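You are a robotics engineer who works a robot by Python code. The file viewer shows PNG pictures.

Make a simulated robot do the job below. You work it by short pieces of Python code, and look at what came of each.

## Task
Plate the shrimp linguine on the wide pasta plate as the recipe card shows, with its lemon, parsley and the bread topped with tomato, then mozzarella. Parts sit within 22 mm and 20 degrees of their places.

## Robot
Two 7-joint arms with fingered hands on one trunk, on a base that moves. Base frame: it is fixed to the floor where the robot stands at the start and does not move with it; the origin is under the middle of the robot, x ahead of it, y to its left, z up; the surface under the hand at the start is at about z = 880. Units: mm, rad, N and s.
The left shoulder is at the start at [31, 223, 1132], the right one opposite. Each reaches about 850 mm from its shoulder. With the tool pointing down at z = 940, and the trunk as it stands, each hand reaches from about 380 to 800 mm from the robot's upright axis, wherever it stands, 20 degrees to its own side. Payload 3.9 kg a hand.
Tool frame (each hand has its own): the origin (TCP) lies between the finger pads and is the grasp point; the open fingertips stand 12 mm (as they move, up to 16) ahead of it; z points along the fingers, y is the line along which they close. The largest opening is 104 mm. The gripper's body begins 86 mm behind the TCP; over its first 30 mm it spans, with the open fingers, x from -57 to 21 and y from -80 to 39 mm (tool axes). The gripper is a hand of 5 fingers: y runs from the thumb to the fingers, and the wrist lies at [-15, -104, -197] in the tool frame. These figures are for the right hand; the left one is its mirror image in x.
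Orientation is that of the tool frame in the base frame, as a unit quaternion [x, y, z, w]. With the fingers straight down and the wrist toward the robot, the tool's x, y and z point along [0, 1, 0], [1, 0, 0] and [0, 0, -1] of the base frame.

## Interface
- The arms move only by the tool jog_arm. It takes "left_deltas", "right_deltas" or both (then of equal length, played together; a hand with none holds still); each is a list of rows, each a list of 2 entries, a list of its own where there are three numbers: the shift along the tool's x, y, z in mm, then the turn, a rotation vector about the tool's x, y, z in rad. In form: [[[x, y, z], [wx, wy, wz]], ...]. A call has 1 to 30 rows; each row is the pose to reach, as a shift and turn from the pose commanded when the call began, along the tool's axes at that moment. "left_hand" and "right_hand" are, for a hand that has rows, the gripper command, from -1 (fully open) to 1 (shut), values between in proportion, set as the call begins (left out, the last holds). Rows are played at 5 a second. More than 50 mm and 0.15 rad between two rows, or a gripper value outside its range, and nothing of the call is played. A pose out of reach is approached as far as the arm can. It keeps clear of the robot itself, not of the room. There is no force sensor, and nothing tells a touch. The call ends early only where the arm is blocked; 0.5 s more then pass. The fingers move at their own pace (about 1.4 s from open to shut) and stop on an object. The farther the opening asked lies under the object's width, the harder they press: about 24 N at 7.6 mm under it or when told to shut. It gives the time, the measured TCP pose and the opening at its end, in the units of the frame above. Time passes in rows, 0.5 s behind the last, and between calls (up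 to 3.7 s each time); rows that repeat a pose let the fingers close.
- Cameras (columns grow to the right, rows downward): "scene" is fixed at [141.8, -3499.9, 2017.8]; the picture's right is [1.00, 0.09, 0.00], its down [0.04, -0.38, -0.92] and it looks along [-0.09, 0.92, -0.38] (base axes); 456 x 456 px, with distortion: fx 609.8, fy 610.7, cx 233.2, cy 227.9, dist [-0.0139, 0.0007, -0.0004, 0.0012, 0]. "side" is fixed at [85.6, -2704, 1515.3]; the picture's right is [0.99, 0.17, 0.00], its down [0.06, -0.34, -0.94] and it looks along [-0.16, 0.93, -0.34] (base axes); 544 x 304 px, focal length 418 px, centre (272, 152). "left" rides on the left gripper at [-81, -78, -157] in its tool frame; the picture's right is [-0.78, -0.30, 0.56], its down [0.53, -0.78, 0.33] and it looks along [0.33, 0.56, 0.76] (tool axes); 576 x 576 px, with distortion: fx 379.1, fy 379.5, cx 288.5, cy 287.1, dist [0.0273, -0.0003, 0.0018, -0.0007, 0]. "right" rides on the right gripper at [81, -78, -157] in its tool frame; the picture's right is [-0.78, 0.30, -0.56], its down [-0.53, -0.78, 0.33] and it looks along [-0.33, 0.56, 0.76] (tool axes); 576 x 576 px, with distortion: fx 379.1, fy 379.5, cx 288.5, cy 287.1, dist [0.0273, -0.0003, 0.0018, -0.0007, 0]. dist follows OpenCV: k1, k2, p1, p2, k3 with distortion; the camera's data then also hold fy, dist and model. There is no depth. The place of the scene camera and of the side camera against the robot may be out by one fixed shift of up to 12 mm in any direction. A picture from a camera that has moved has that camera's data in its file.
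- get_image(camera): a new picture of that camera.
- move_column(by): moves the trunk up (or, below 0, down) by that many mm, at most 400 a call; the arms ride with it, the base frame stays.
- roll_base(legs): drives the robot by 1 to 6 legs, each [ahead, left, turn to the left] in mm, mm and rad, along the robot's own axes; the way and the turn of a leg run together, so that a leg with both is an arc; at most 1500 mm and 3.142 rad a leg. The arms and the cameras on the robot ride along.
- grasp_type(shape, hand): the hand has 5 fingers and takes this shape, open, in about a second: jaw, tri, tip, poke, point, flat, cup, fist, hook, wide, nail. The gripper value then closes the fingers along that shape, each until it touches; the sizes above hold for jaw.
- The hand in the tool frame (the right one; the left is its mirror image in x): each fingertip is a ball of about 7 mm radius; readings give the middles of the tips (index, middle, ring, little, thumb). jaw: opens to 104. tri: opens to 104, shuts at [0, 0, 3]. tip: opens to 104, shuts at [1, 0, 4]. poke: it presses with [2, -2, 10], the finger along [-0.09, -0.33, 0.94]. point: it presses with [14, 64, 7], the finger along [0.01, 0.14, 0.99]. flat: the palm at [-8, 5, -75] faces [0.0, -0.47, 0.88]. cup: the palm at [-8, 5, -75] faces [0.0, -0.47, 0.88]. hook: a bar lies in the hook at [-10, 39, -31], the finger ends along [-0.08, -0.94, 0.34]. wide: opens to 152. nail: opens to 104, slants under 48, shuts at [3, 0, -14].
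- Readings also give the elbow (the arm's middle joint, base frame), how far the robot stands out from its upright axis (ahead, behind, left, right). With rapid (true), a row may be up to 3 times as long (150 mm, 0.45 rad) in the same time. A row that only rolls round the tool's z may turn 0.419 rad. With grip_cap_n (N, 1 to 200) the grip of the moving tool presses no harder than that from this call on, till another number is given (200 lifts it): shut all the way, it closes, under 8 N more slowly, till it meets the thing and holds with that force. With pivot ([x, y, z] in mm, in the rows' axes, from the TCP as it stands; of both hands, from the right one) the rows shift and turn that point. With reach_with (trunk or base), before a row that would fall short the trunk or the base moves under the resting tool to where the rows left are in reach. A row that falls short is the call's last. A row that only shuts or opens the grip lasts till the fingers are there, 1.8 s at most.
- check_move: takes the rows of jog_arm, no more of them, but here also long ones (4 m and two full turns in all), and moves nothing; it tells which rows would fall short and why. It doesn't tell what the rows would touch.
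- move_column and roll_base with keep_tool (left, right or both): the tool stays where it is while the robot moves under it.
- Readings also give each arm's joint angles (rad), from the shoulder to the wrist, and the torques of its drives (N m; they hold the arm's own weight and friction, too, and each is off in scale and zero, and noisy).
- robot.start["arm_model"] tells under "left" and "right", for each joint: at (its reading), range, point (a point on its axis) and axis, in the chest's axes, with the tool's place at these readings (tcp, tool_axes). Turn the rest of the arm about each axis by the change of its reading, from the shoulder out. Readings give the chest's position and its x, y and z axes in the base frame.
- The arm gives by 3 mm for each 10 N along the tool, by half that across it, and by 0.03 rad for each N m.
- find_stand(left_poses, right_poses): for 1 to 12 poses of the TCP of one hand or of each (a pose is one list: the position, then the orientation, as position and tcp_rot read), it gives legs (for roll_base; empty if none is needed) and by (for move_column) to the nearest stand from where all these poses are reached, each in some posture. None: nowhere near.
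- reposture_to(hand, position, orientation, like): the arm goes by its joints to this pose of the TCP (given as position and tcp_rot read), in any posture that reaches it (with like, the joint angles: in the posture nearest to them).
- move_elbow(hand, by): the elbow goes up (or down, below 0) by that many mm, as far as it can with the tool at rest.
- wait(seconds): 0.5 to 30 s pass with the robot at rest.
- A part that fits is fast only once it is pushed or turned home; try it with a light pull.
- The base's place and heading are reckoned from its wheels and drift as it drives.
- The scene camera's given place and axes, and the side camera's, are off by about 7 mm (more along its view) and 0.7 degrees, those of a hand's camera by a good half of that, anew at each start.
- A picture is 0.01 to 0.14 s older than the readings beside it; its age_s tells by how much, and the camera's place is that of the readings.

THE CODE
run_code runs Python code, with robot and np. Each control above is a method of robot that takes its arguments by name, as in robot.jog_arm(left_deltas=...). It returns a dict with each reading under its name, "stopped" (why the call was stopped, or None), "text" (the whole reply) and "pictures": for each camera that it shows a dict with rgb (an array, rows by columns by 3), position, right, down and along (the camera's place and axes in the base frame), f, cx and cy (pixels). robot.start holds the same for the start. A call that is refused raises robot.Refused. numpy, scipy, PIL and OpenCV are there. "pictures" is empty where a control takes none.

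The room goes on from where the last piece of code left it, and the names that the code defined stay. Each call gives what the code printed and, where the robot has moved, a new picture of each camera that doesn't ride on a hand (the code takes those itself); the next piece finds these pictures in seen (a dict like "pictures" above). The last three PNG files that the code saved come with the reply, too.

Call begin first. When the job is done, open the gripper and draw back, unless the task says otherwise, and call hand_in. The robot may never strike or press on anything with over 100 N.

Request:
begin()

```text
The code runs in /workdir/runs/start0.
time: 0.0
left_position: [316.1, 418.3, 1115.3]
left_tcp_rot: [0.707, 0.707, 0.0, 0.0]
left_grip_width: 103.6
left_shape: jaw
left_fingertips: [[-5.9, 58.3, 2.8], [10.5, 58.9, 4.0], [27.9, 60.3, -0.1], [43.4, 57.1, -18.6], [0.3, -58.4, 1.7]]
left_joint angles: [0.958, 2.046, -0.428, 2.169, 1.883, -1.194, 0.379]
left_joint torques: [1.97, 7.58, 5.7, -3.1, -0.31, 0.73, -0.03]
left_elbow: [-66.6, 518.1, 1236.0]
right_position: [425.8, 86.7, 1184.1]
right_tcp_rot: [0.706, 0.708, -0.001, -0.001]
right_grip_width: 103.6
right_shape: jaw
right_fingertips: [[5.7, 58.3, 3.0], [-11.2, 58.5, 3.9], [-27.7, 58.9, -0.4], [-43.2, 57.0, -18.8], [-0.4, -59.1, 2.8]]
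right_joint angles: [2.246, 0.072, -1.445, 1.531, -1.618, 1.689, -1.688]
right_joint torques: [13.01, 2.95, 5.84, -3.4, -0.82, -0.08, 0.0]
right_elbow: [296.5, -228.5, 1317.7]
trunk travel left (down, up): [-250.0, 141.0]
robot x, y, heading: [-1.4, 0.1, 0.0]
stands out: [503.0, 394.0, 596.0, 284.0]
chest position: [-9.5, 4.0, 1134.9]
chest axes: [[0.9973, -0.0002, -0.073], [0.0, 1.0, -0.0023], [0.073, 0.0023, 0.9973]]
at 0 s; pictures: scene, side
```

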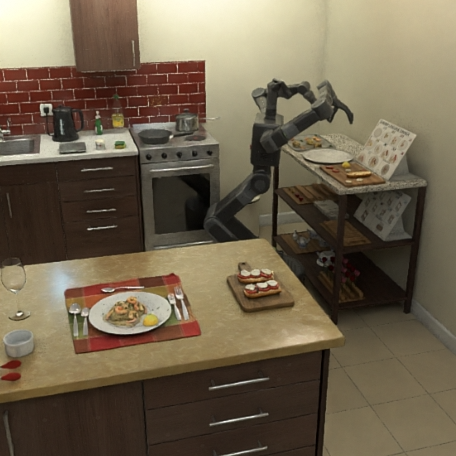

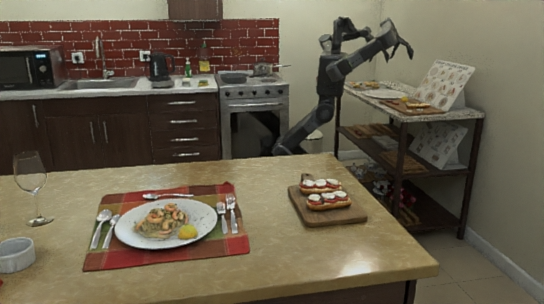

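```python
from PIL import Image
import json
print(robot.start.keys())
print(robot.start['arm_model'])
def save(p,name,scale=1):
    im=Image.fromarray(np.asarray(p['rgb']).astype(np.uint8))
    if scale!=1: im=im.resize((int(im.width*scale),int(im.height*scale)),Image.LANCZOS)
    im.save(name)
for c in ['left','right']:
    r=robot.get_image(camera=c)
    print(r['text'])
    p=r['pictures'][c]
    print({k:v for k,v in p.items() if k!='rgb'})
    save(p,c+'.png',1.6)
p=robot.start['pictures']['scene']
im=Image.fromarray(p['rgb']).crop((240,70,440,320)).resize((800,1000),Image.LANCZOS); im.save('sc.png')
```

```text
dict_keys(['stopped', 'text', 'time', 'left_position', 'left_tcp_rot', 'left_grip_width', 'left_shape', 'left_fingertips', 'left_joint angles', 'left_joint torques', 'left_elbow', 'right_position', 'right_tcp_rot', 'right_grip_width', 'right_shape', 'right_fingertips', 'right_joint angles', 'right_joint torques', 'right_elbow', 'trunk travel left (down, up)', 'robot x, y, heading', 'stands out', 'chest position', 'chest axes', 'pictures', 'arm_model'])
{'left': {'at': [0.95749, 2.04605, -0.42708, 2.16944, 1.88286, -1.19381, 0.37926], 'range': [[-1.15192, 2.96706], [-0.40143, 2.56563], [-2.56563, 2.56563], [0.03491, 2.51327], [-2.86234, 2.86234], [-2.00713, 2.00713], [-3.00197, 3.00197]], 'point': [[40.0, 151.0, 1.0], [40.0, 220.5, 1.1], [3.2, 307.8, 27.2], [-66.1, 515.3, 98.7], [23.4, 498.8, 137.2], [206.9, 427.8, 196.9], [243.1, 428.0, 155.6]], 'axis': [[0.0002, -1.0, -0.0023], [0.5757, -0.0017, 0.8177], [0.3742, -0.8885, -0.2654], [0.4233, 0.4183, -0.8036], [-0.8925, 0.345, -0.2905], [-0.2782, -0.9281, -0.2475], [-0.6586, -0.0032, 0.7525]], 'slides': [False, False, False, False, False, False, False], 'tcp': [325.5, 413.6, 7.8], 'tool_axes': [[-0.0004, 1.0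, 0.004], [0.9973, 0.0001, 0.0731], [0.0731, 0.004, -0.9973]]}, 'right': {'at': [2.24641, 0.07191, -1.44601, 1.53083, -1.61792, 1.6893, -1.68773], 'range': [[-1.15192, 2.96706], [-0.40143, 2.56563], [-2.56563, 2.56563], [0.03491, 2.51327], [-2.86234, 2.86234], [-2.00713, 2.00713], [-3.00197, 3.00197]], 'point': [[40.1, -156.1, 0.3], [40.1, -225.6, 0.1], [116.6, -232.8, 61.4], [294.6, -229.8, 207.3], [311.1, -136.6, 235.9], [312.9, 66.0, 270.6], [349.0, 66.2, 229.2]], 'axis': [[0.0002, -1.0, -0.0023], [0.6253, 0.0019, -0.7804], [0.7784, -0.0731, 0.6235], [-0.6274, -0.126, 0.7684], [0.0088, 0.9856, 0.1688], [-0.7482, 0.1184, -0.6528], [0.6577, 0.0032, -0.7533]], 'slides': [False, False, False, False, False, False, False], 'tcp': [431.2, 81.8, 81.5], 'tool_axes': [[-0.0008, 1.0, 0.0036], [0.9974, 0.0005, 0.0719], [0.0719, 0.0036, -0.9974]]}}
taken
{'position': array([ 237.3,  337.6, 1273.6]), 'right': array([-0.2962, -0.776 , -0.5567]), 'down': array([-0.777 ,  0.5348, -0.3321]), 'along': array([ 0.5555,  0.3342, -0.7614]), 'f': 379.1, 'cx': 288.5, 'cy': 287.1, 'fy': 379.5, 'dist': array([ 0.0273, -0.0003,  0.0018, -0.0007,  0.    ]), 'model': 'radial', 'age_s': 0.015}
taken
{'position': array([ 349.2,  168.6, 1341. ]), 'right': array([ 0.2962, -0.776 ,  0.5569]), 'down': array([-0.7768, -0.5349, -0.3324]), 'along': array([ 0.5558, -0.3341, -0.7612]), 'f': 379.1, 'cx': 288.5, 'cy': 287.1, 'fy': 379.5, 'dist': array([ 0.0273, -0.0003,  0.0018, -0.0007,  0.    ]), 'model': 'radial', 'age_s': 0.016}
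at 0 s; pictures: left.png, right.png, sc.png
```

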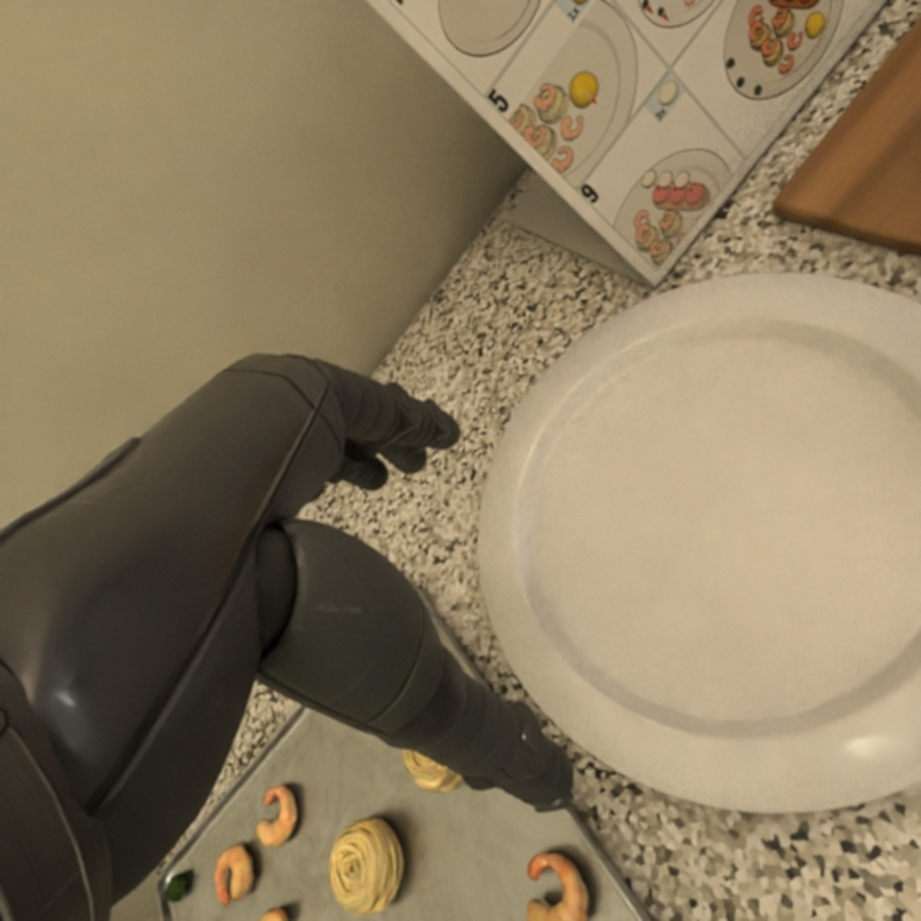

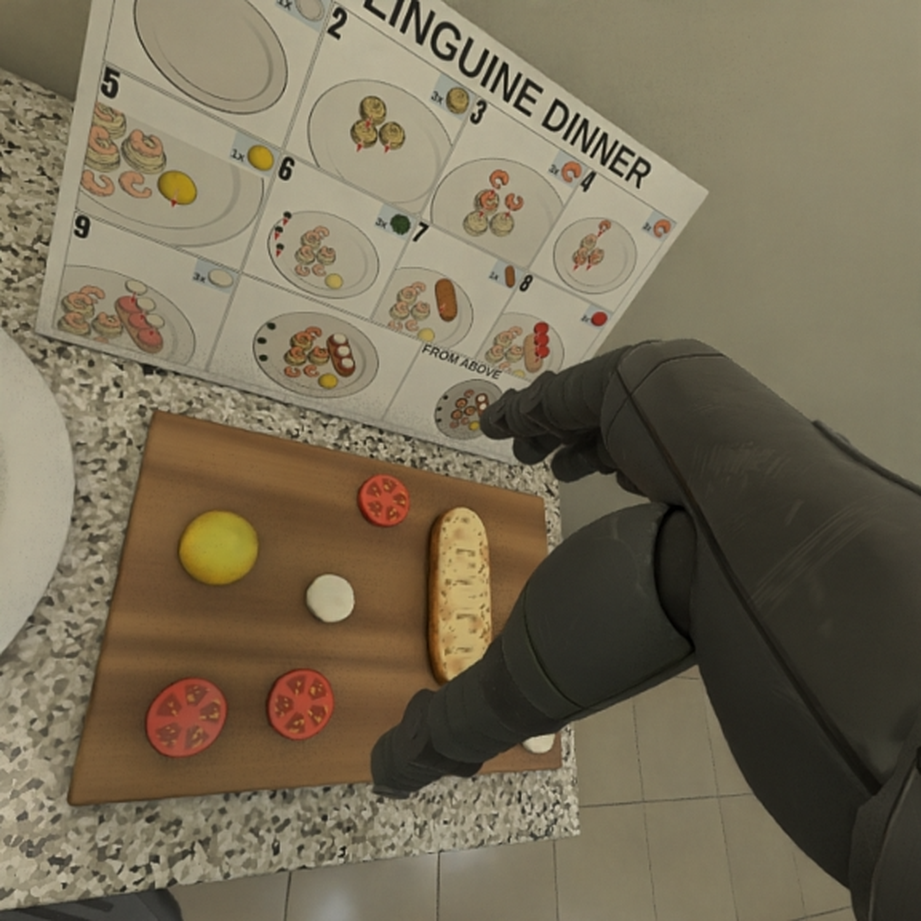

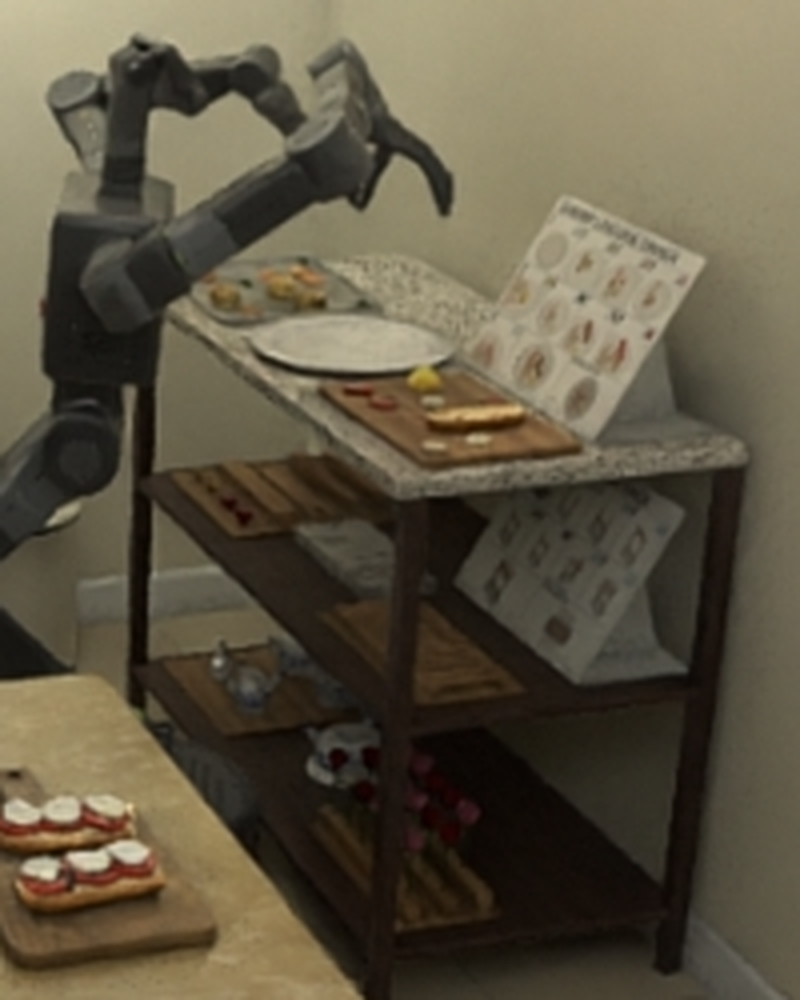

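```python
import cv2, time
from scipy.spatial.transform import Rotation as Rot, Slerp
from PIL import ImageDraw
def K(p): return np.array([[p['f'],0,p['cx']],[0,p.get('fy',p['f']),p['cy']],[0,0,1.]])
def Rc(p):
    M=np.array([p['right'],p['down'],p['along']],float)
    u,s,vt=np.linalg.svd(M); return u@vt
def proj(p,P):
    P=np.atleast_2d(np.asarray(P,float)); X=(P-p['position'])@Rc(p).T
    x=X[:,0]/X[:,2]; y=X[:,1]/X[:,2]
    k1,k2,p1,p2,k3=p.get('dist',np.zeros(5)); r2=x*x+y*y
    r2c=np.minimum(r2,4)
    f=1+k1*r2c+k2*r2c**2
    xd=x*f+2*p1*x*y+p2*(r2c+2*x*x); yd=y*f+p1*(r2c+2*y*y)+2*p2*x*y
    uv=np.stack([xd*p['f']+p['cx'],yd*p.get('fy',p['f'])+p['cy']],1)
    uv[X[:,2]<=1]=-1e4
    return uv
def ray(p,uv):
    uv=np.atleast_2d(np.asarray(uv,float))
    n=cv2.undistortPoints(uv.reshape(-1,1,2),K(p),np.asarray(p.get('dist',np.zeros(5)),float)).reshape(-1,2)
    d=np.c_[n,np.ones(len(n))]@Rc(p)
    return d/np.linalg.norm(d,axis=1)[:,None]
def onz(p,uv,z):
    d=ray(p,uv); t=(z-p['position'][2])/d[:,2]
    return p['position']+d*t[:,None]
def tri(obs):
    A=np.zeros((3,3));b=np.zeros(3)
    for p,uv in obs:
        d=ray(p,uv)[0]; M=np.eye(3)-np.outer(d,d); A+=M; b+=M@p['position']
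    X=np.linalg.solve(A,b)
    return X,[float(np.linalg.norm(proj(p,X)[0]-uv)) for p,uv in obs]
def ortho(p,z,x0,x1,y0,y1,s=2,grid=50,name=None,marks=[]):
    # image up = +x, left = +y
    W=int((y1-y0)*s);H=int((x1-x0)*s)
    yy,xx=np.meshgrid(y1-(np.arange(W)+.5)/s,x1-(np.arange(H)+.5)/s)
    uv=proj(p,np.stack([xx.ravel(),yy.ravel(),np.full(xx.size,z)],1)).astype(np.float32)
    im=cv2.remap(np.asarray(p['rgb']).astype(np.uint8),uv[:,0].reshape(H,W),uv[:,1].reshape(H,W),cv2.INTER_CUBIC)
    if not grid: 
        if name: Image.fromarray(im).save(name)
        return im
    I=Image.fromarray(im); d=ImageDraw.Draw(I,'RGBA')
    for x in range(int(np.ceil(x0/grid))*grid,int(x1)+1,grid):
        d.line([(0,(x1-x)*s),(W,(x1-x)*s)],fill=(0,255,255,70)); d.text((2,(x1-x)*s),str(x),fill=(0,0,255,255))
    for y in range(int(np.ceil(y0/grid))*grid,int(y1)+1,grid):
        d.line([((y1-y)*s,0),((y1-y)*s,H)],fill=(0,255,255,70)); d.text(((y1-y)*s+2,2),str(y),fill=(0,0,255,255))
    for m in marks:
        u,v=(y1-m[1])*s,(x1-m[0])*s
        d.line([(u-5,v),(u+5,v)],fill=(255,0,255,255)); d.line([(u,v-5),(u,v+5)],fill=(255,0,255,255))
    if name: I.save(name)
    return np.array(I)
S=dict(robot.start)
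def upd(r):
    global S
    S.update({k:v for k,v in r.items() if k!='pictures'})
    if r.get('stopped'): print('STOPPED:',r['stopped'])
    return r
def pose(h): return np.array(S[h+'_position'],float),Rot.from_quat(S[h+'_tcp_rot']).as_matrix()
PICS=[]
def pic(c):
    r=robot.get_image(camera=c); p=r['pictures'][c]; p['cam']=c
    if c in('left','right'): p['tcp']=pose(c)
    PICS.append(p); return p
L0=pic('left');R0=pic('right')
ortho(L0,890,150,800,0,800,s=1.3,name='a.png');ortho(R0,895,150,800,-400,400,s=1.3,name='b.png')
```

```text
at 0 s; pictures: a.png, b.png
```

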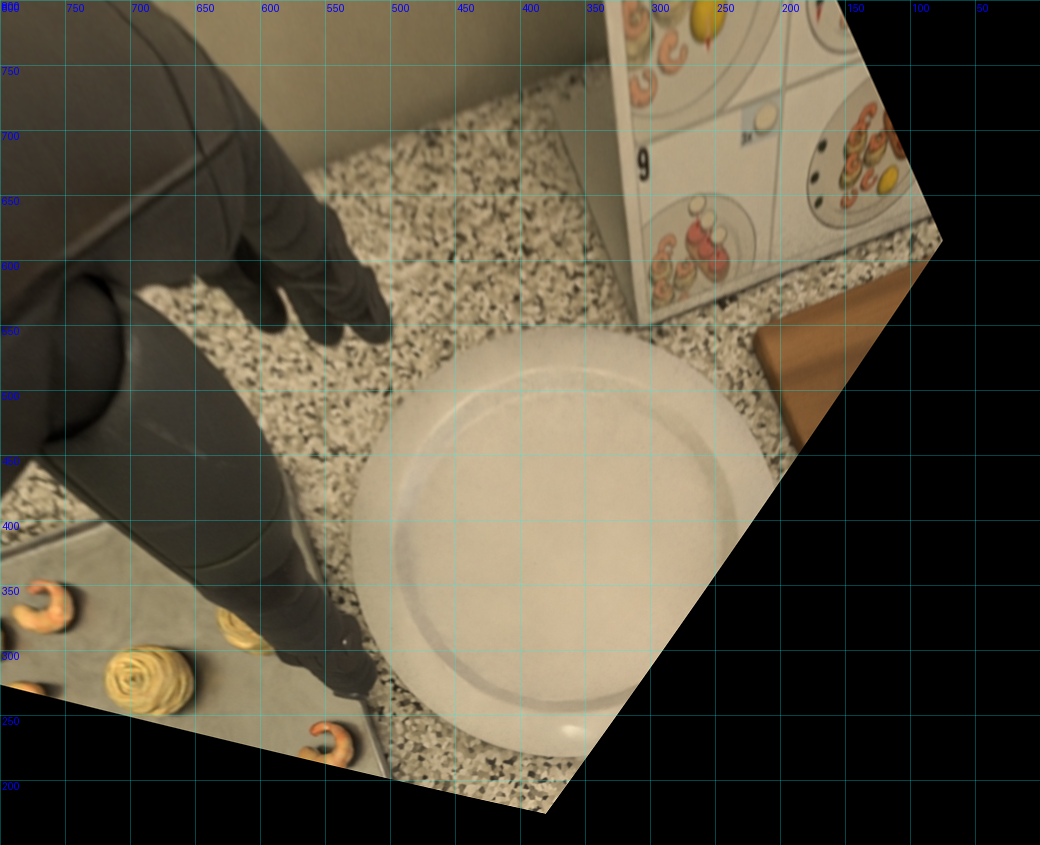

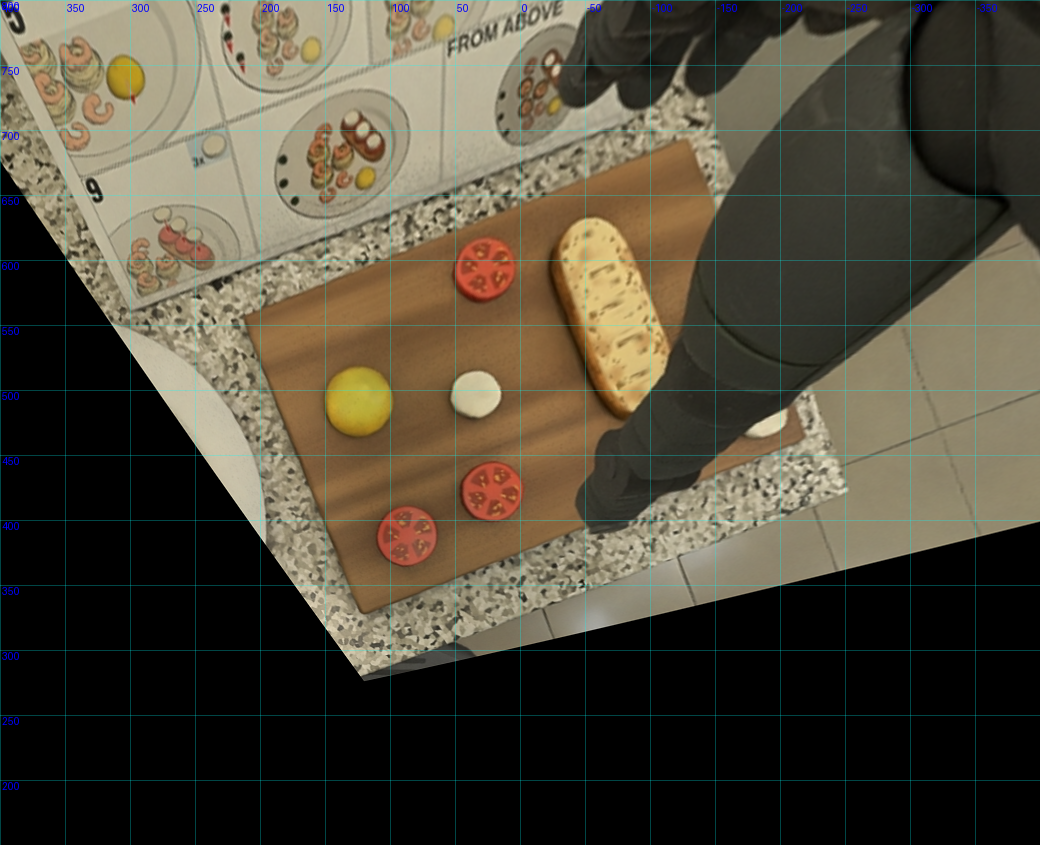

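```python
X,e=tri([(L0,np.array([654,287])/1.6),(R0,np.array([37,331])/1.6)]);print(X,e)
X,e=tri([(L0,np.array([585,88])/1.6),(R0,np.array([177,187])/1.6)]);print('lemon pic',X,e)
X,e=tri([(L0,np.array([667,92])/1.6),(R0,np.array([220,277])/1.6)]);print('mozz pic',X,e)
X,e=tri([(L0,np.array([498,100])/1.6),(R0,np.array([110,83])/1.6)]);print('5',X,e)
X,e=tri([(L0,np.array([775,207])/1.6),(R0,np.array([156,411])/1.6)]);print('board corner',X,e)
X,e=tri([(L0,np.array([815,24])/1.6),(R0,np.array([328,381])/1.6)]);print('lemon2',X,e)
sc=robot.start['pictures']['scene']
X,e=tri([(sc,np.array([240+708/4,70+260/4])),(R0,np.array([709,191])/1.6)]);print('top right',X,e)
def rows_to(h,targets,step=40,ang=0.12,start=None):
    p0,R0_=start if start is not None else pose(h)
    rows=[];pp,RR=p0,R0_
    for p,R in targets:
        p=np.array(p,float)
        if R is None: R=RR
        rv=Rot.from_matrix(RR.T@R).as_rotvec()
        n=max(1,int(np.ceil(max(np.linalg.norm(p-pp)/step,np.linalg.norm(rv)/ang))))
        for i in range(1,n+1):
            pi=pp+(p-pp)*i/n; Ri=RR@Rot.from_rotvec(rv*i/n).as_matrix()
            rows.append((pi,Ri))
        pp,RR=p,R
    return rows
def rel(start,rows):
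    p0,R0_=start
    return [[(R0_.T@(p-p0)).tolist(),Rot.from_matrix(R0_.T@R).as_rotvec().tolist()] for p,R in rows]
CMD={h:pose(h) for h in('left','right')}
def sync(h=None):
    for k in ([h] if h else ['left','right']): CMD[k]=pose(k)
def chk(h,targets,**k):
    rows=[(np.array(p,float),R) for p,R in targets]
    r=robot.check_move(**{h+'_deltas':rel(CMD[h],rows)}); return r['text']
def move(h,targets,step=40,ang=0.12,grip=None,hold=0,verbose=True,**kw):
    rows=rows_to(h,targets,step,ang,start=CMD[h]); rows+= [rows[-1]]*hold
    while rows:
        ch,rows=rows[:30],rows[30:]
        a={h+'_deltas':rel(CMD[h],ch)}; a.update(kw)
        if grip is not None: a[h+'_hand']=float(grip)
        r=upd(robot.jog_arm(**a))
        p,R=pose(h); ep=p-ch[-1][0]; er=np.linalg.norm(Rot.from_matrix(R.T@ch[-1][1]).as_rotvec())
        if r.get('stopped') or np.linalg.norm(ep)>8 or er>0.08:
            print('!! deviation',ep.round(1),round(er,3)); print(r['text']); sync(h); return False
        CMD[h]=ch[-1]
    if verbose: print(h,'at',p.round(1),'err',ep.round(1),round(er,3),'w',S[h+'_grip_width'],'q',S[h+'_joint angles'],'t',S['time'])
    return True
CAMP={'right':np.array([81,-78,-157.]),'left':np.array([-81,-78,-157.])}
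CAMR={}
for h,p in (('left',L0),('right',R0)):
    tp,tR=p['tcp']; CAMP[h]=tR.T@(p['position']-tp); CAMR[h]=Rc(p)@tR
    print(h,CAMP[h],CAMR[h])
def Rdown(yaw_deg,tilt=0):
    # tool y (thumb->fingers) points to heading yaw
    a=np.radians(yaw_deg); y=np.array([np.cos(a),np.sin(a),0]); z=np.array([0,0,-1.]); x=np.cross(y,z)
    R=np.stack([x,y,z],1)
    return R@Rot.from_rotvec([np.radians(tilt),0,0]).as_matrix()
print(Rdown(0))
```

```text
[579.1186555  308.07327383 854.55052537] [2.2813679449784465, 2.575373166807431]
lemon pic [660.30667621 275.03766333 982.42699881] [2.4549528322305365, 2.8935181561448937]
mozz pic [653.5024583  227.81559936 937.81596348] [1.9314566755665519, 1.9741850820623428]
5 [ 665.11588635  327.18494846 1017.72261418] [1.7521390432631552, 2.4542268889613115]
board corner [566.71988805 211.66296458 864.58365835] [3.2986623506420085, 2.9843839691942633]
lemon2 [665.22051154 116.49493792 888.24843409] [1.994792492207773, 1.5713528628812112]
top right [ 855.81338068  -31.81904201 1166.6531611 ] [3.406993516635946, 17.51742706225936]
left [ -80.7  -78.8 -158.3] [[-0.77607269 -0.29621514  0.5567475 ]
 [ 0.53480607 -0.77697581  0.33210097]
 [ 0.334206    0.55548643  0.76140736]]
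right [  82.11698946  -76.81155024 -156.68301054] [[-0.7768495   0.29237999 -0.55769058]
 [-0.53274326 -0.7773356   0.33456537]
 [-0.33569252  0.55701284  0.75963625]]
[[ 0.  1.  0.]
 [ 1.  0.  0.]
 [ 0.  0. -1.]]
at 0 s; pictures: none, as the robot has not moved
```

```python
TH=np.radians(21); U=np.array([np.cos(TH),np.sin(TH),0]); V=np.array([-np.sin(TH),np.cos(TH),0]); Z=np.array([0,0,1.])
def uvz(u,v,z): return u*U+v*V+z*Z
def touv(P): P=np.asarray(P,float); return np.stack([P@U,P@V,P@Z],-1)
def lookpose(h,R,T,px,d):
    n=np.array([(px[0]-288.5)/379,(px[1]-287)/379,1]); n/=np.linalg.norm(n)
    dirw=R@CAMR[h].T@n
    c=np.array(T,float)-dirw*d
    return c-R@CAMP[h],R
def handpts(h):
    P=np.array([[6,59,3],[-11,59,4],[-28,60,0],[-43,57,-19],[0,-60,2],[24,74,-60],[-58,74,-60],[-58,74,-20],[24,-68,-129],[-58,-68,-129],[24,40,-129],[-58,40,-129],[-15,-104,-197],[81,-78,-157]],float)
    if h=='left': P[:,0]*=-1
    return P
CN=-np.cos(np.radians(28))*U+np.sin(np.radians(28))*Z; CP=uvz(645,80,870)
def clear(h,p,R):
    W=p+handpts(h)@R.T
    return 'card',round(float(((W-CP)@CN).min())),'z',round(float(W[:,2].min()))
for T,d,px in [(uvz(730,-140,1020),420,(230,170)),(uvz(675,-280,915),300,(230,190))]:
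  for yaw,t in [(30,10),(45,10),(30,25),(45,25)]:
    p,R=lookpose('right',Rdown(yaw,-t),T,px,d)
    print(yaw,t,p.round(),R[:,2].round(2),clear('right',p,R),chk('right',[(p,R)]))
```

```text
30 10 [ 553.  -44. 1117.] [ 0.15  0.09 -0.98] ('card', 191, 'z', 1105) every row is in reach
right fingertips at the last pose, as now bent (base frame): [[601.0, -11.0, 1125.0], [610.0, -25.0, 1124.0], [618.0, -40.0, 1128.0], [621.0, -56.0, 1146.0], [504.0, -74.0, 1105.0]]
45 10 [ 604.  -84. 1117.] [ 0.12  0.12 -0.98] ('card', 153, 'z', 1105) right hand would fall short: row 1 (row 1: joint 7 at its end (1 is at the shoulder); short by 10.0 mm and 0.035 rad; another posture of the arm reaches the last pose; with reach_with the robot looks for a place from which the rows are in reach)
right fingertips at the last pose, as now bent (base frame): [[642.0, -40.0, 1125.0], [654.0, -52.0, 1124.0], [666.0, -64.0, 1128.0], [673.0, -78.0, 1147.0], [564.0, -126.0, 1106.0]]
30 25 [ 538.  -52. 1051.] [ 0.37  0.21 -0.91] ('card', 188, 'z', 1024) every row is in reach
right fingertips at the last pose, as now bent (base frame): [[583.0, -21.0, 1074.0], [592.0, -35.0, 1073.0], [599.0, -51.0, 1077.0], [598.0, -69.0, 1093.0], [494.0, -79.0, 1025.0]]
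45 25 [ 592.  -96. 1051.] [ 0.3   0.3  -0.91] ('card', 152, 'z', 1024) every row is in reach
right fingertips at the last pose, as now bent (base frame): [[627.0, -55.0, 1074.0], [640.0, -66.0, 1073.0], [651.0, -79.0, 1077.0], [654.0, -97.0, 1093.0], [556.0, -134.0, 1025.0]]
30 10 [ 642. -139.  954.] [ 0.15  0.09 -0.98] ('card', 70, 'z', 941) every row is in reach
right fingertips at the last pose, as now bent (base frame): [[690.0, -106.0, 961.0], [700.0, -120.0, 961.0], [708.0, -136.0, 965.0], [710.0, -151.0, 983.0], [593.0, -169.0, 942.0]]
45 10 [ 676. -158.  954.] [ 0.12  0.12 -0.98] ('card', 40, 'z', 941) right hand would fall short: row 1 (row 1: joint 7 at its end (1 is at the shoulder); short by 70.0 mm and 0.14 rad; another posture of the arm reaches the last pose; with reach_with the robot looks for a place from which the rows are in reach)
right fingertips at the last pose, as now bent (base frame): [[714.0, -114.0, 961.0], [727.0, -125.0, 961.0], [738.0, -138.0, 965.0], [745.0, -152.0, 983.0], [636.0, -200.0, 942.0]]
30 25 [ 637. -142.  917.] [ 0.37  0.21 -0.91] ('card', 71, 'z', 890) every row is in reach
right fingertips at the last pose, as now bent (base frame): [[682.0, -111.0, 939.0], [692.0, -125.0, 939.0], [699.0, -141.0, 943.0], [698.0, -159.0, 959.0], [593.0, -169.0, 891.0]]
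45 25 [ 672. -162.  917.] [ 0.3   0.3  -0.91] ('card', 44, 'z', 890) right hand would fall short: row 1 (row 1: joint 7 at its end (1 is at the shoulder); short by 60.0 mm and 0.122 rad; another posture of the arm reaches the last pose; with reach_with the robot looks for a place from which the rows are in reach)
right fingertips at the last pose, as now bent (base frame): [[707.0, -121.0, 939.0], [720.0, -132.0, 939.0], [731.0, -145.0, 943.0], [735.0, -163.0, 959.0], [636.0, -200.0, 891.0]]
at 0 s; pictures: scene, side
```

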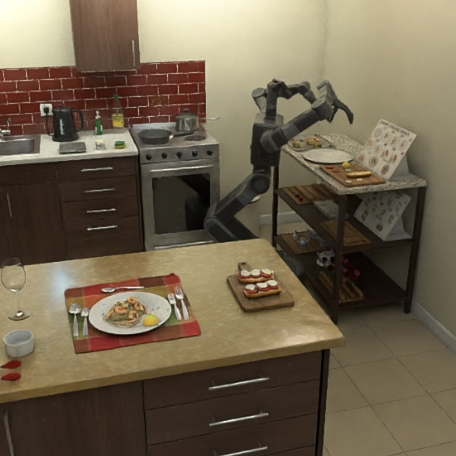

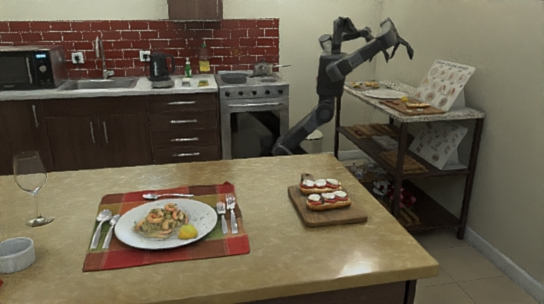

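```python
move('right',[(np.array([538,-52,1090.]),Rdown(28,-22))])
R1=pic('right');save(R1,'a.png',1.8)
move('right',[(np.array([625,-130,985.]),Rdown(28,-10))])
R2=pic('right');save(R2,'b.png',1.8)
```

```text
right at [ 538.3  -52.7 1091.3] err [ 0.3 -0.7  1.3] 0.004 w 103.7 q [1.901, 0.726, -1.55, 1.955, -2.114, 0.972, -2.168] t 2.5
right at [ 625.9 -131.5  986. ] err [ 0.9 -1.5  1. ] 0.005 w 103.7 q [1.775, 0.7, -1.677, 1.531, -1.812, 0.791, -2.66] t 3.9
at 4 s; pictures: scene, side, a.png, b.png
```

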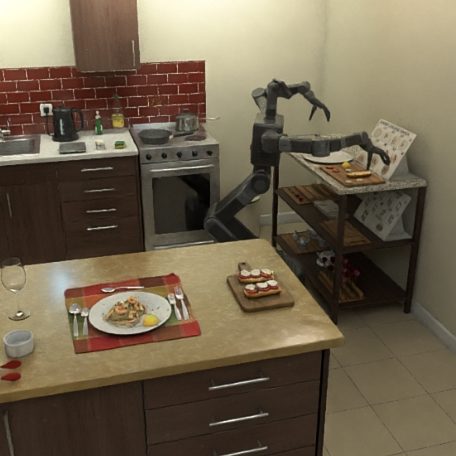

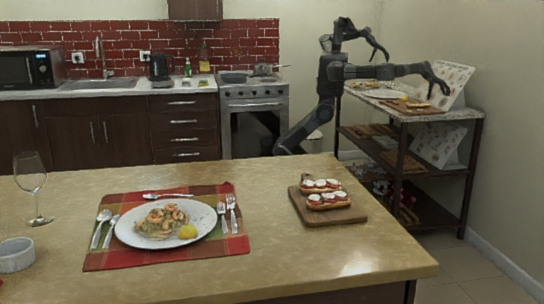

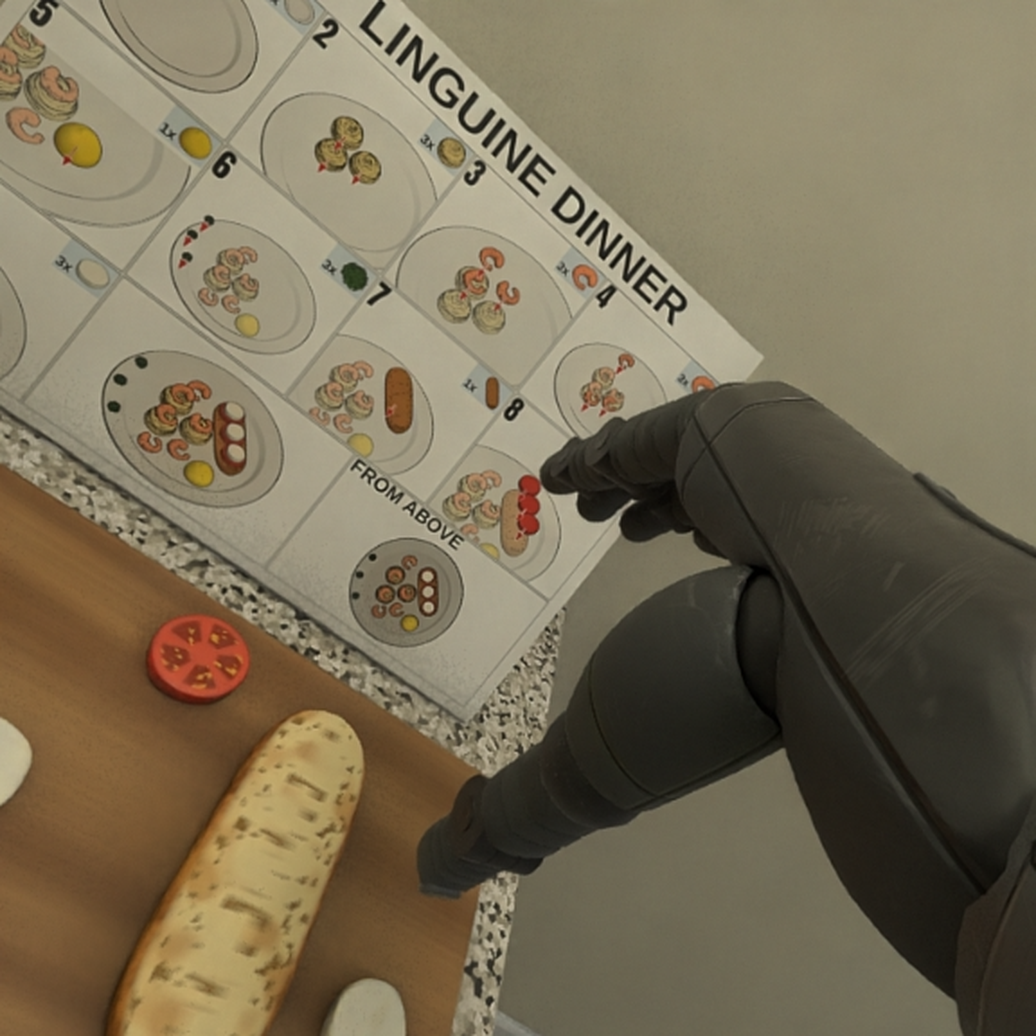

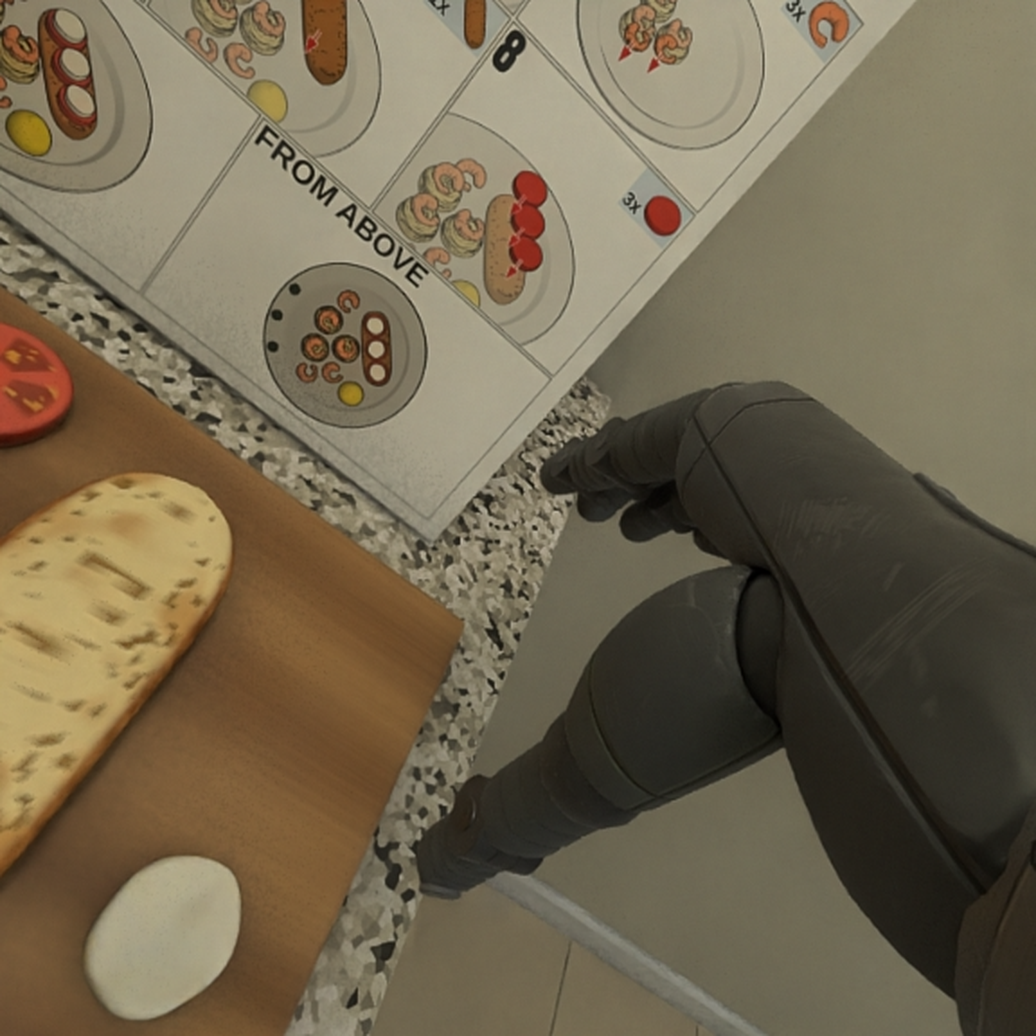

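```python
RS=[R0,R1,R2]
for p,R in [((585,-50,975),Rdown(22,-12)),((555,20,975),Rdown(15,-12)),((510,120,985),Rdown(12,-12)),((560,100,1060),Rdown(15,-25)),((600,0,1070),Rdown(20,-25)),((640,-80,1075),Rdown(25,-25))]:
    p=np.array(p,float); print(clear('right',p,R))
    if not move('right',[(p,R)]): break
    RS.append(pic('right'))
im=np.vstack([np.hstack([q['rgb'] for q in RS[3:6]]),np.hstack([q['rgb'] for q in RS[6:9]])]); Image.fromarray(im).save('a.png')
```

```text
('card', 104, 'z', 961)
right at [586.9 -50.4 974.6] err [ 1.9 -0.4 -0.4] 0.002 w 103.7 q [1.765, 0.579, -1.688, 1.726, -2.175, 0.937, -2.128] t 5.0
('card', 108, 'z', 961)
right at [558.2  19.5 976.8] err [ 3.2 -0.5  1.8] 0.012 w 103.7 q [1.765, 0.38, -1.674, 1.758, -2.302, 1.175, -1.817] t 5.8
('card', 118, 'z', 971)
right at [510.9 120.  985.6] err [0.9 0.  0.6] 0.006 w 103.7 q [1.789, 0.082, -1.648, 1.67, -2.292, 1.368, -1.639] t 6.9
('card', 127, 'z', 1033)
right at [ 561.7   99.  1058.1] err [ 1.7 -1.  -1.9] 0.006 w 103.7 q [1.868, 0.183, -1.632, 1.686, -2.426, 1.253, -1.689] t 8.0
('card', 130, 'z', 1043)
right at [ 601.1   -2.4 1069.8] err [ 1.1 -2.4 -0.2] 0.008 w 103.7 q [1.869, 0.482, -1.634, 1.735, -2.34, 0.998, -1.936] t 9.0
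('card', 124, 'z', 1048)
right at [ 641.3  -80.6 1075.4] err [ 1.3 -0.6  0.4] 0.006 w 103.7 q [1.866, 0.654, -1.648, 1.618, -2.117, 0.74, -2.295] t 10.8
at 11 s; pictures: scene, side, a.png
```

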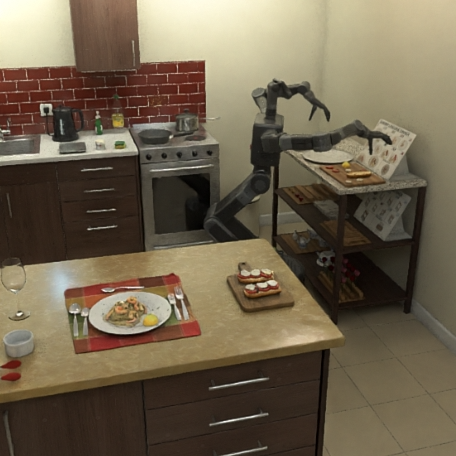

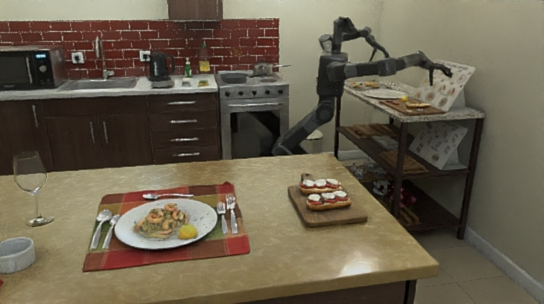

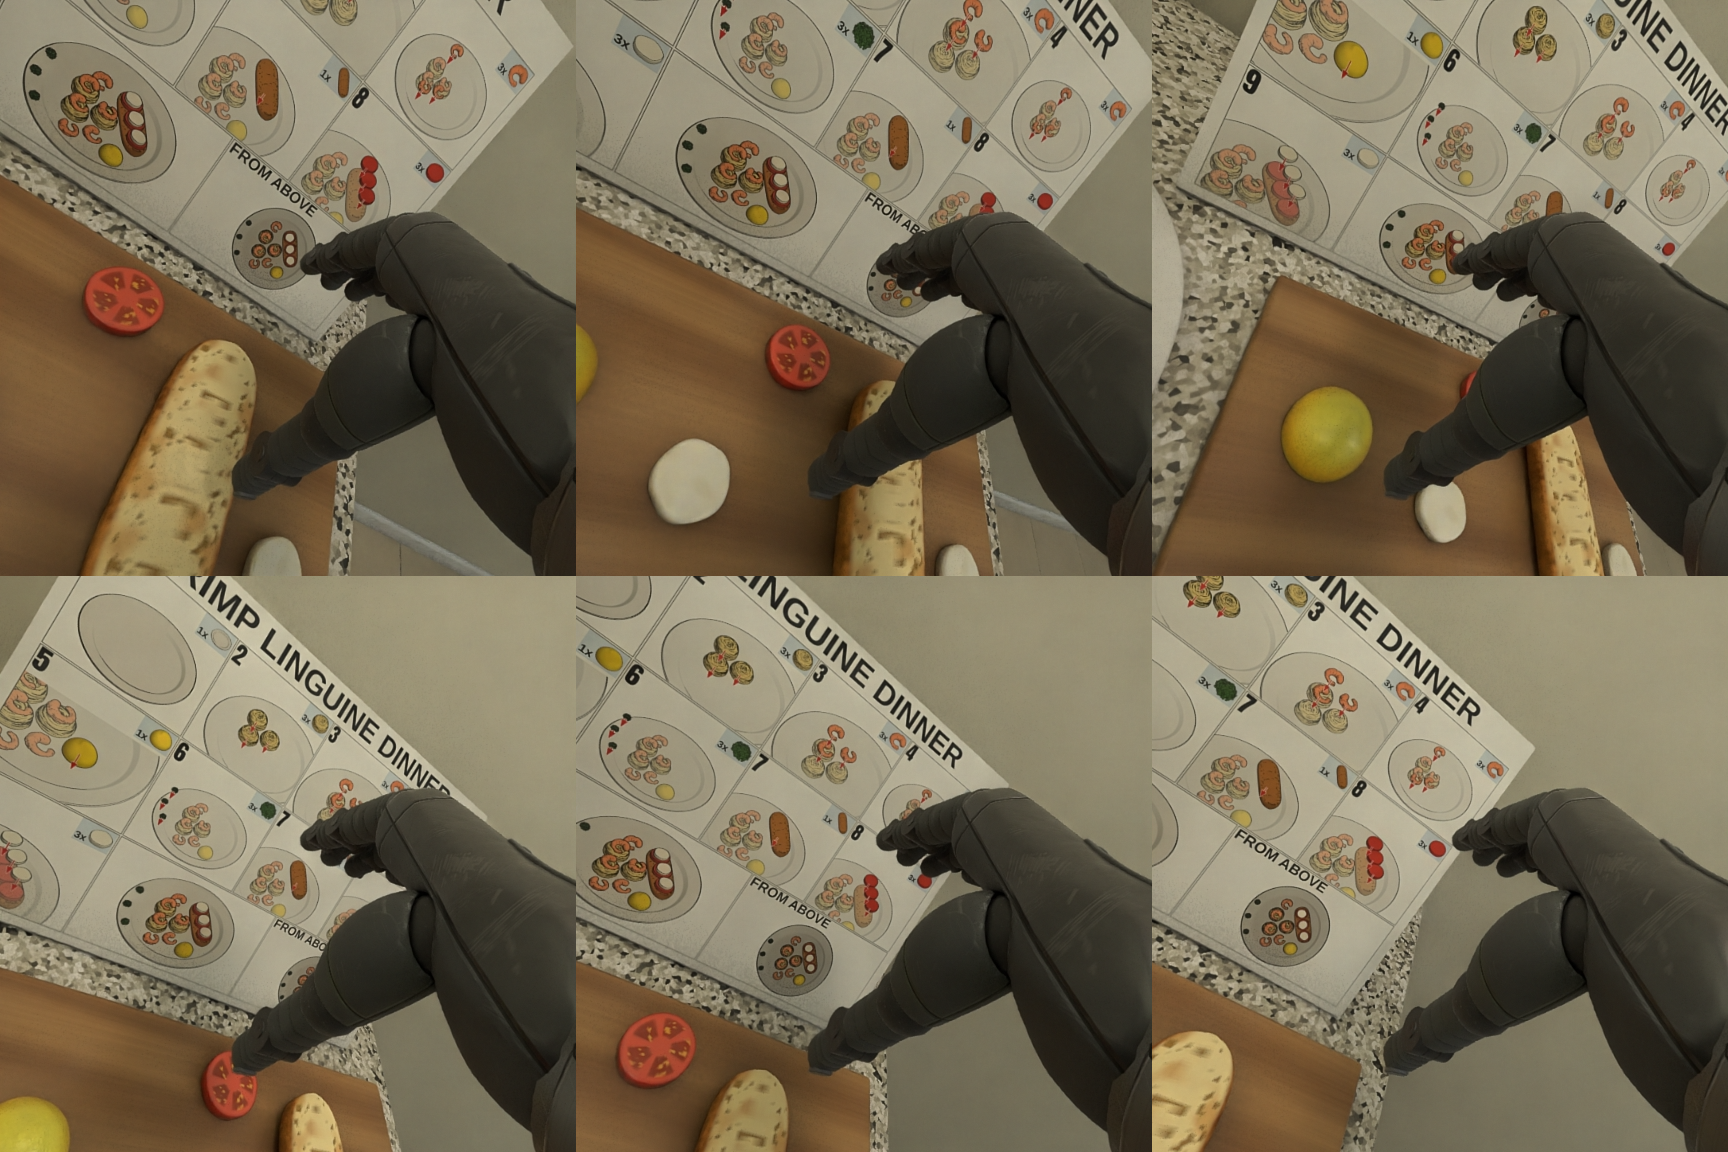

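```python
def spic(c):
    upd(robot.wait(seconds=0.6)); return pic(c)
def mosaic(ps,name,n=3):
    ims=[q['rgb'] if isinstance(q,dict) else q for q in ps]
    while len(ims)%n: ims.append(np.zeros_like(ims[0]))
    Image.fromarray(np.vstack([np.hstack(ims[i:i+n]) for i in range(0,len(ims),n)])).save(name)
for p,R in [((520,-170,1080),Rdown(20,0)),((480,-200,1050),Rdown(-10,10)),((450,-60,1060),Rdown(25,15)),((450,-20,1060),Rdown(-15,0)),((400,100,1060),Rdown(30,5)),((420,-100,1150),Rdown(10,0))]:
    p=np.array(p,float); 
    if not move('right',[(p,R)]): break
    RS.append(spic('right'))
mosaic(RS[9:],'a.png')
LS=[L0]
for p,R in [((280,600,1120),Rdown(20,0)),((260,720,1080),Rdown(20,10)),((200,700,1080),Rdown(55,10))]:
    print(chk('left',[(p,R)]))
```

```text
right at [ 521.4 -171.5 1081.7] err [ 1.4 -1.5  1.7] 0.007 w 103.7 q [2.051, 0.855, -1.644, 1.81, -1.644, 1.208, -2.473] t 12.1
right at [ 480.4 -202.2 1049.8] err [ 0.4 -2.2 -0.2] 0.009 w 103.7 q [2.11, 0.846, -1.742, 1.897, -1.67, 1.475, -1.92] t 14.1
right at [ 450.2  -60.7 1059.7] err [ 0.2 -0.7 -0.3] 0.007 w 103.7 q [2.044, 0.546, -1.614, 1.794, -1.491, 1.393, -2.307] t 16.6
right at [ 451.6  -21.  1060.5] err [ 1.6 -1.   0.5] 0.007 w 103.7 q [2.183, 0.321, -1.749, 1.901, -1.721, 1.56, -1.328] t 19.0
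right at [ 401.9   99.7 1060.6] err [ 1.9 -0.3  0.6] 0.006 w 103.7 q [2.072, 0.183, -1.585, 1.806, -1.66, 1.29, -1.967] t 21.6
right at [ 421.1 -100.3 1150.2] err [ 1.1 -0.3  0.2] 0.002 w 103.7 q [2.264, 0.705, -1.543, 2.009, -1.552, 1.491, -1.979] t 24.5
every row is in reach
left fingertips at the last pose, as now bent (base frame): [[337.0, 613.0, 1119.0], [332.0, 630.0, 1118.0], [327.0, 646.0, 1122.0], [319.0, 659.0, 1141.0], [225.0, 579.0, 1120.0]]
every row is in reach
left fingertips at the last pose, as now bent (base frame): [[316.0, 733.0, 1069.0], [310.0, 749.0, 1068.0], [306.0, 766.0, 1072.0], [301.0, 780.0, 1091.0], [205.0, 699.0, 1090.0]]
every row is in reach
left fingertips at the last pose, as now bent (base frame): [[238.0, 742.0, 1069.0], [224.0, 752.0, 1068.0], [211.0, 764.0, 1072.0], [199.0, 772.0, 1091.0], [167.0, 651.0, 1090.0]]
at 25 s; pictures: scene, side, a.png
```

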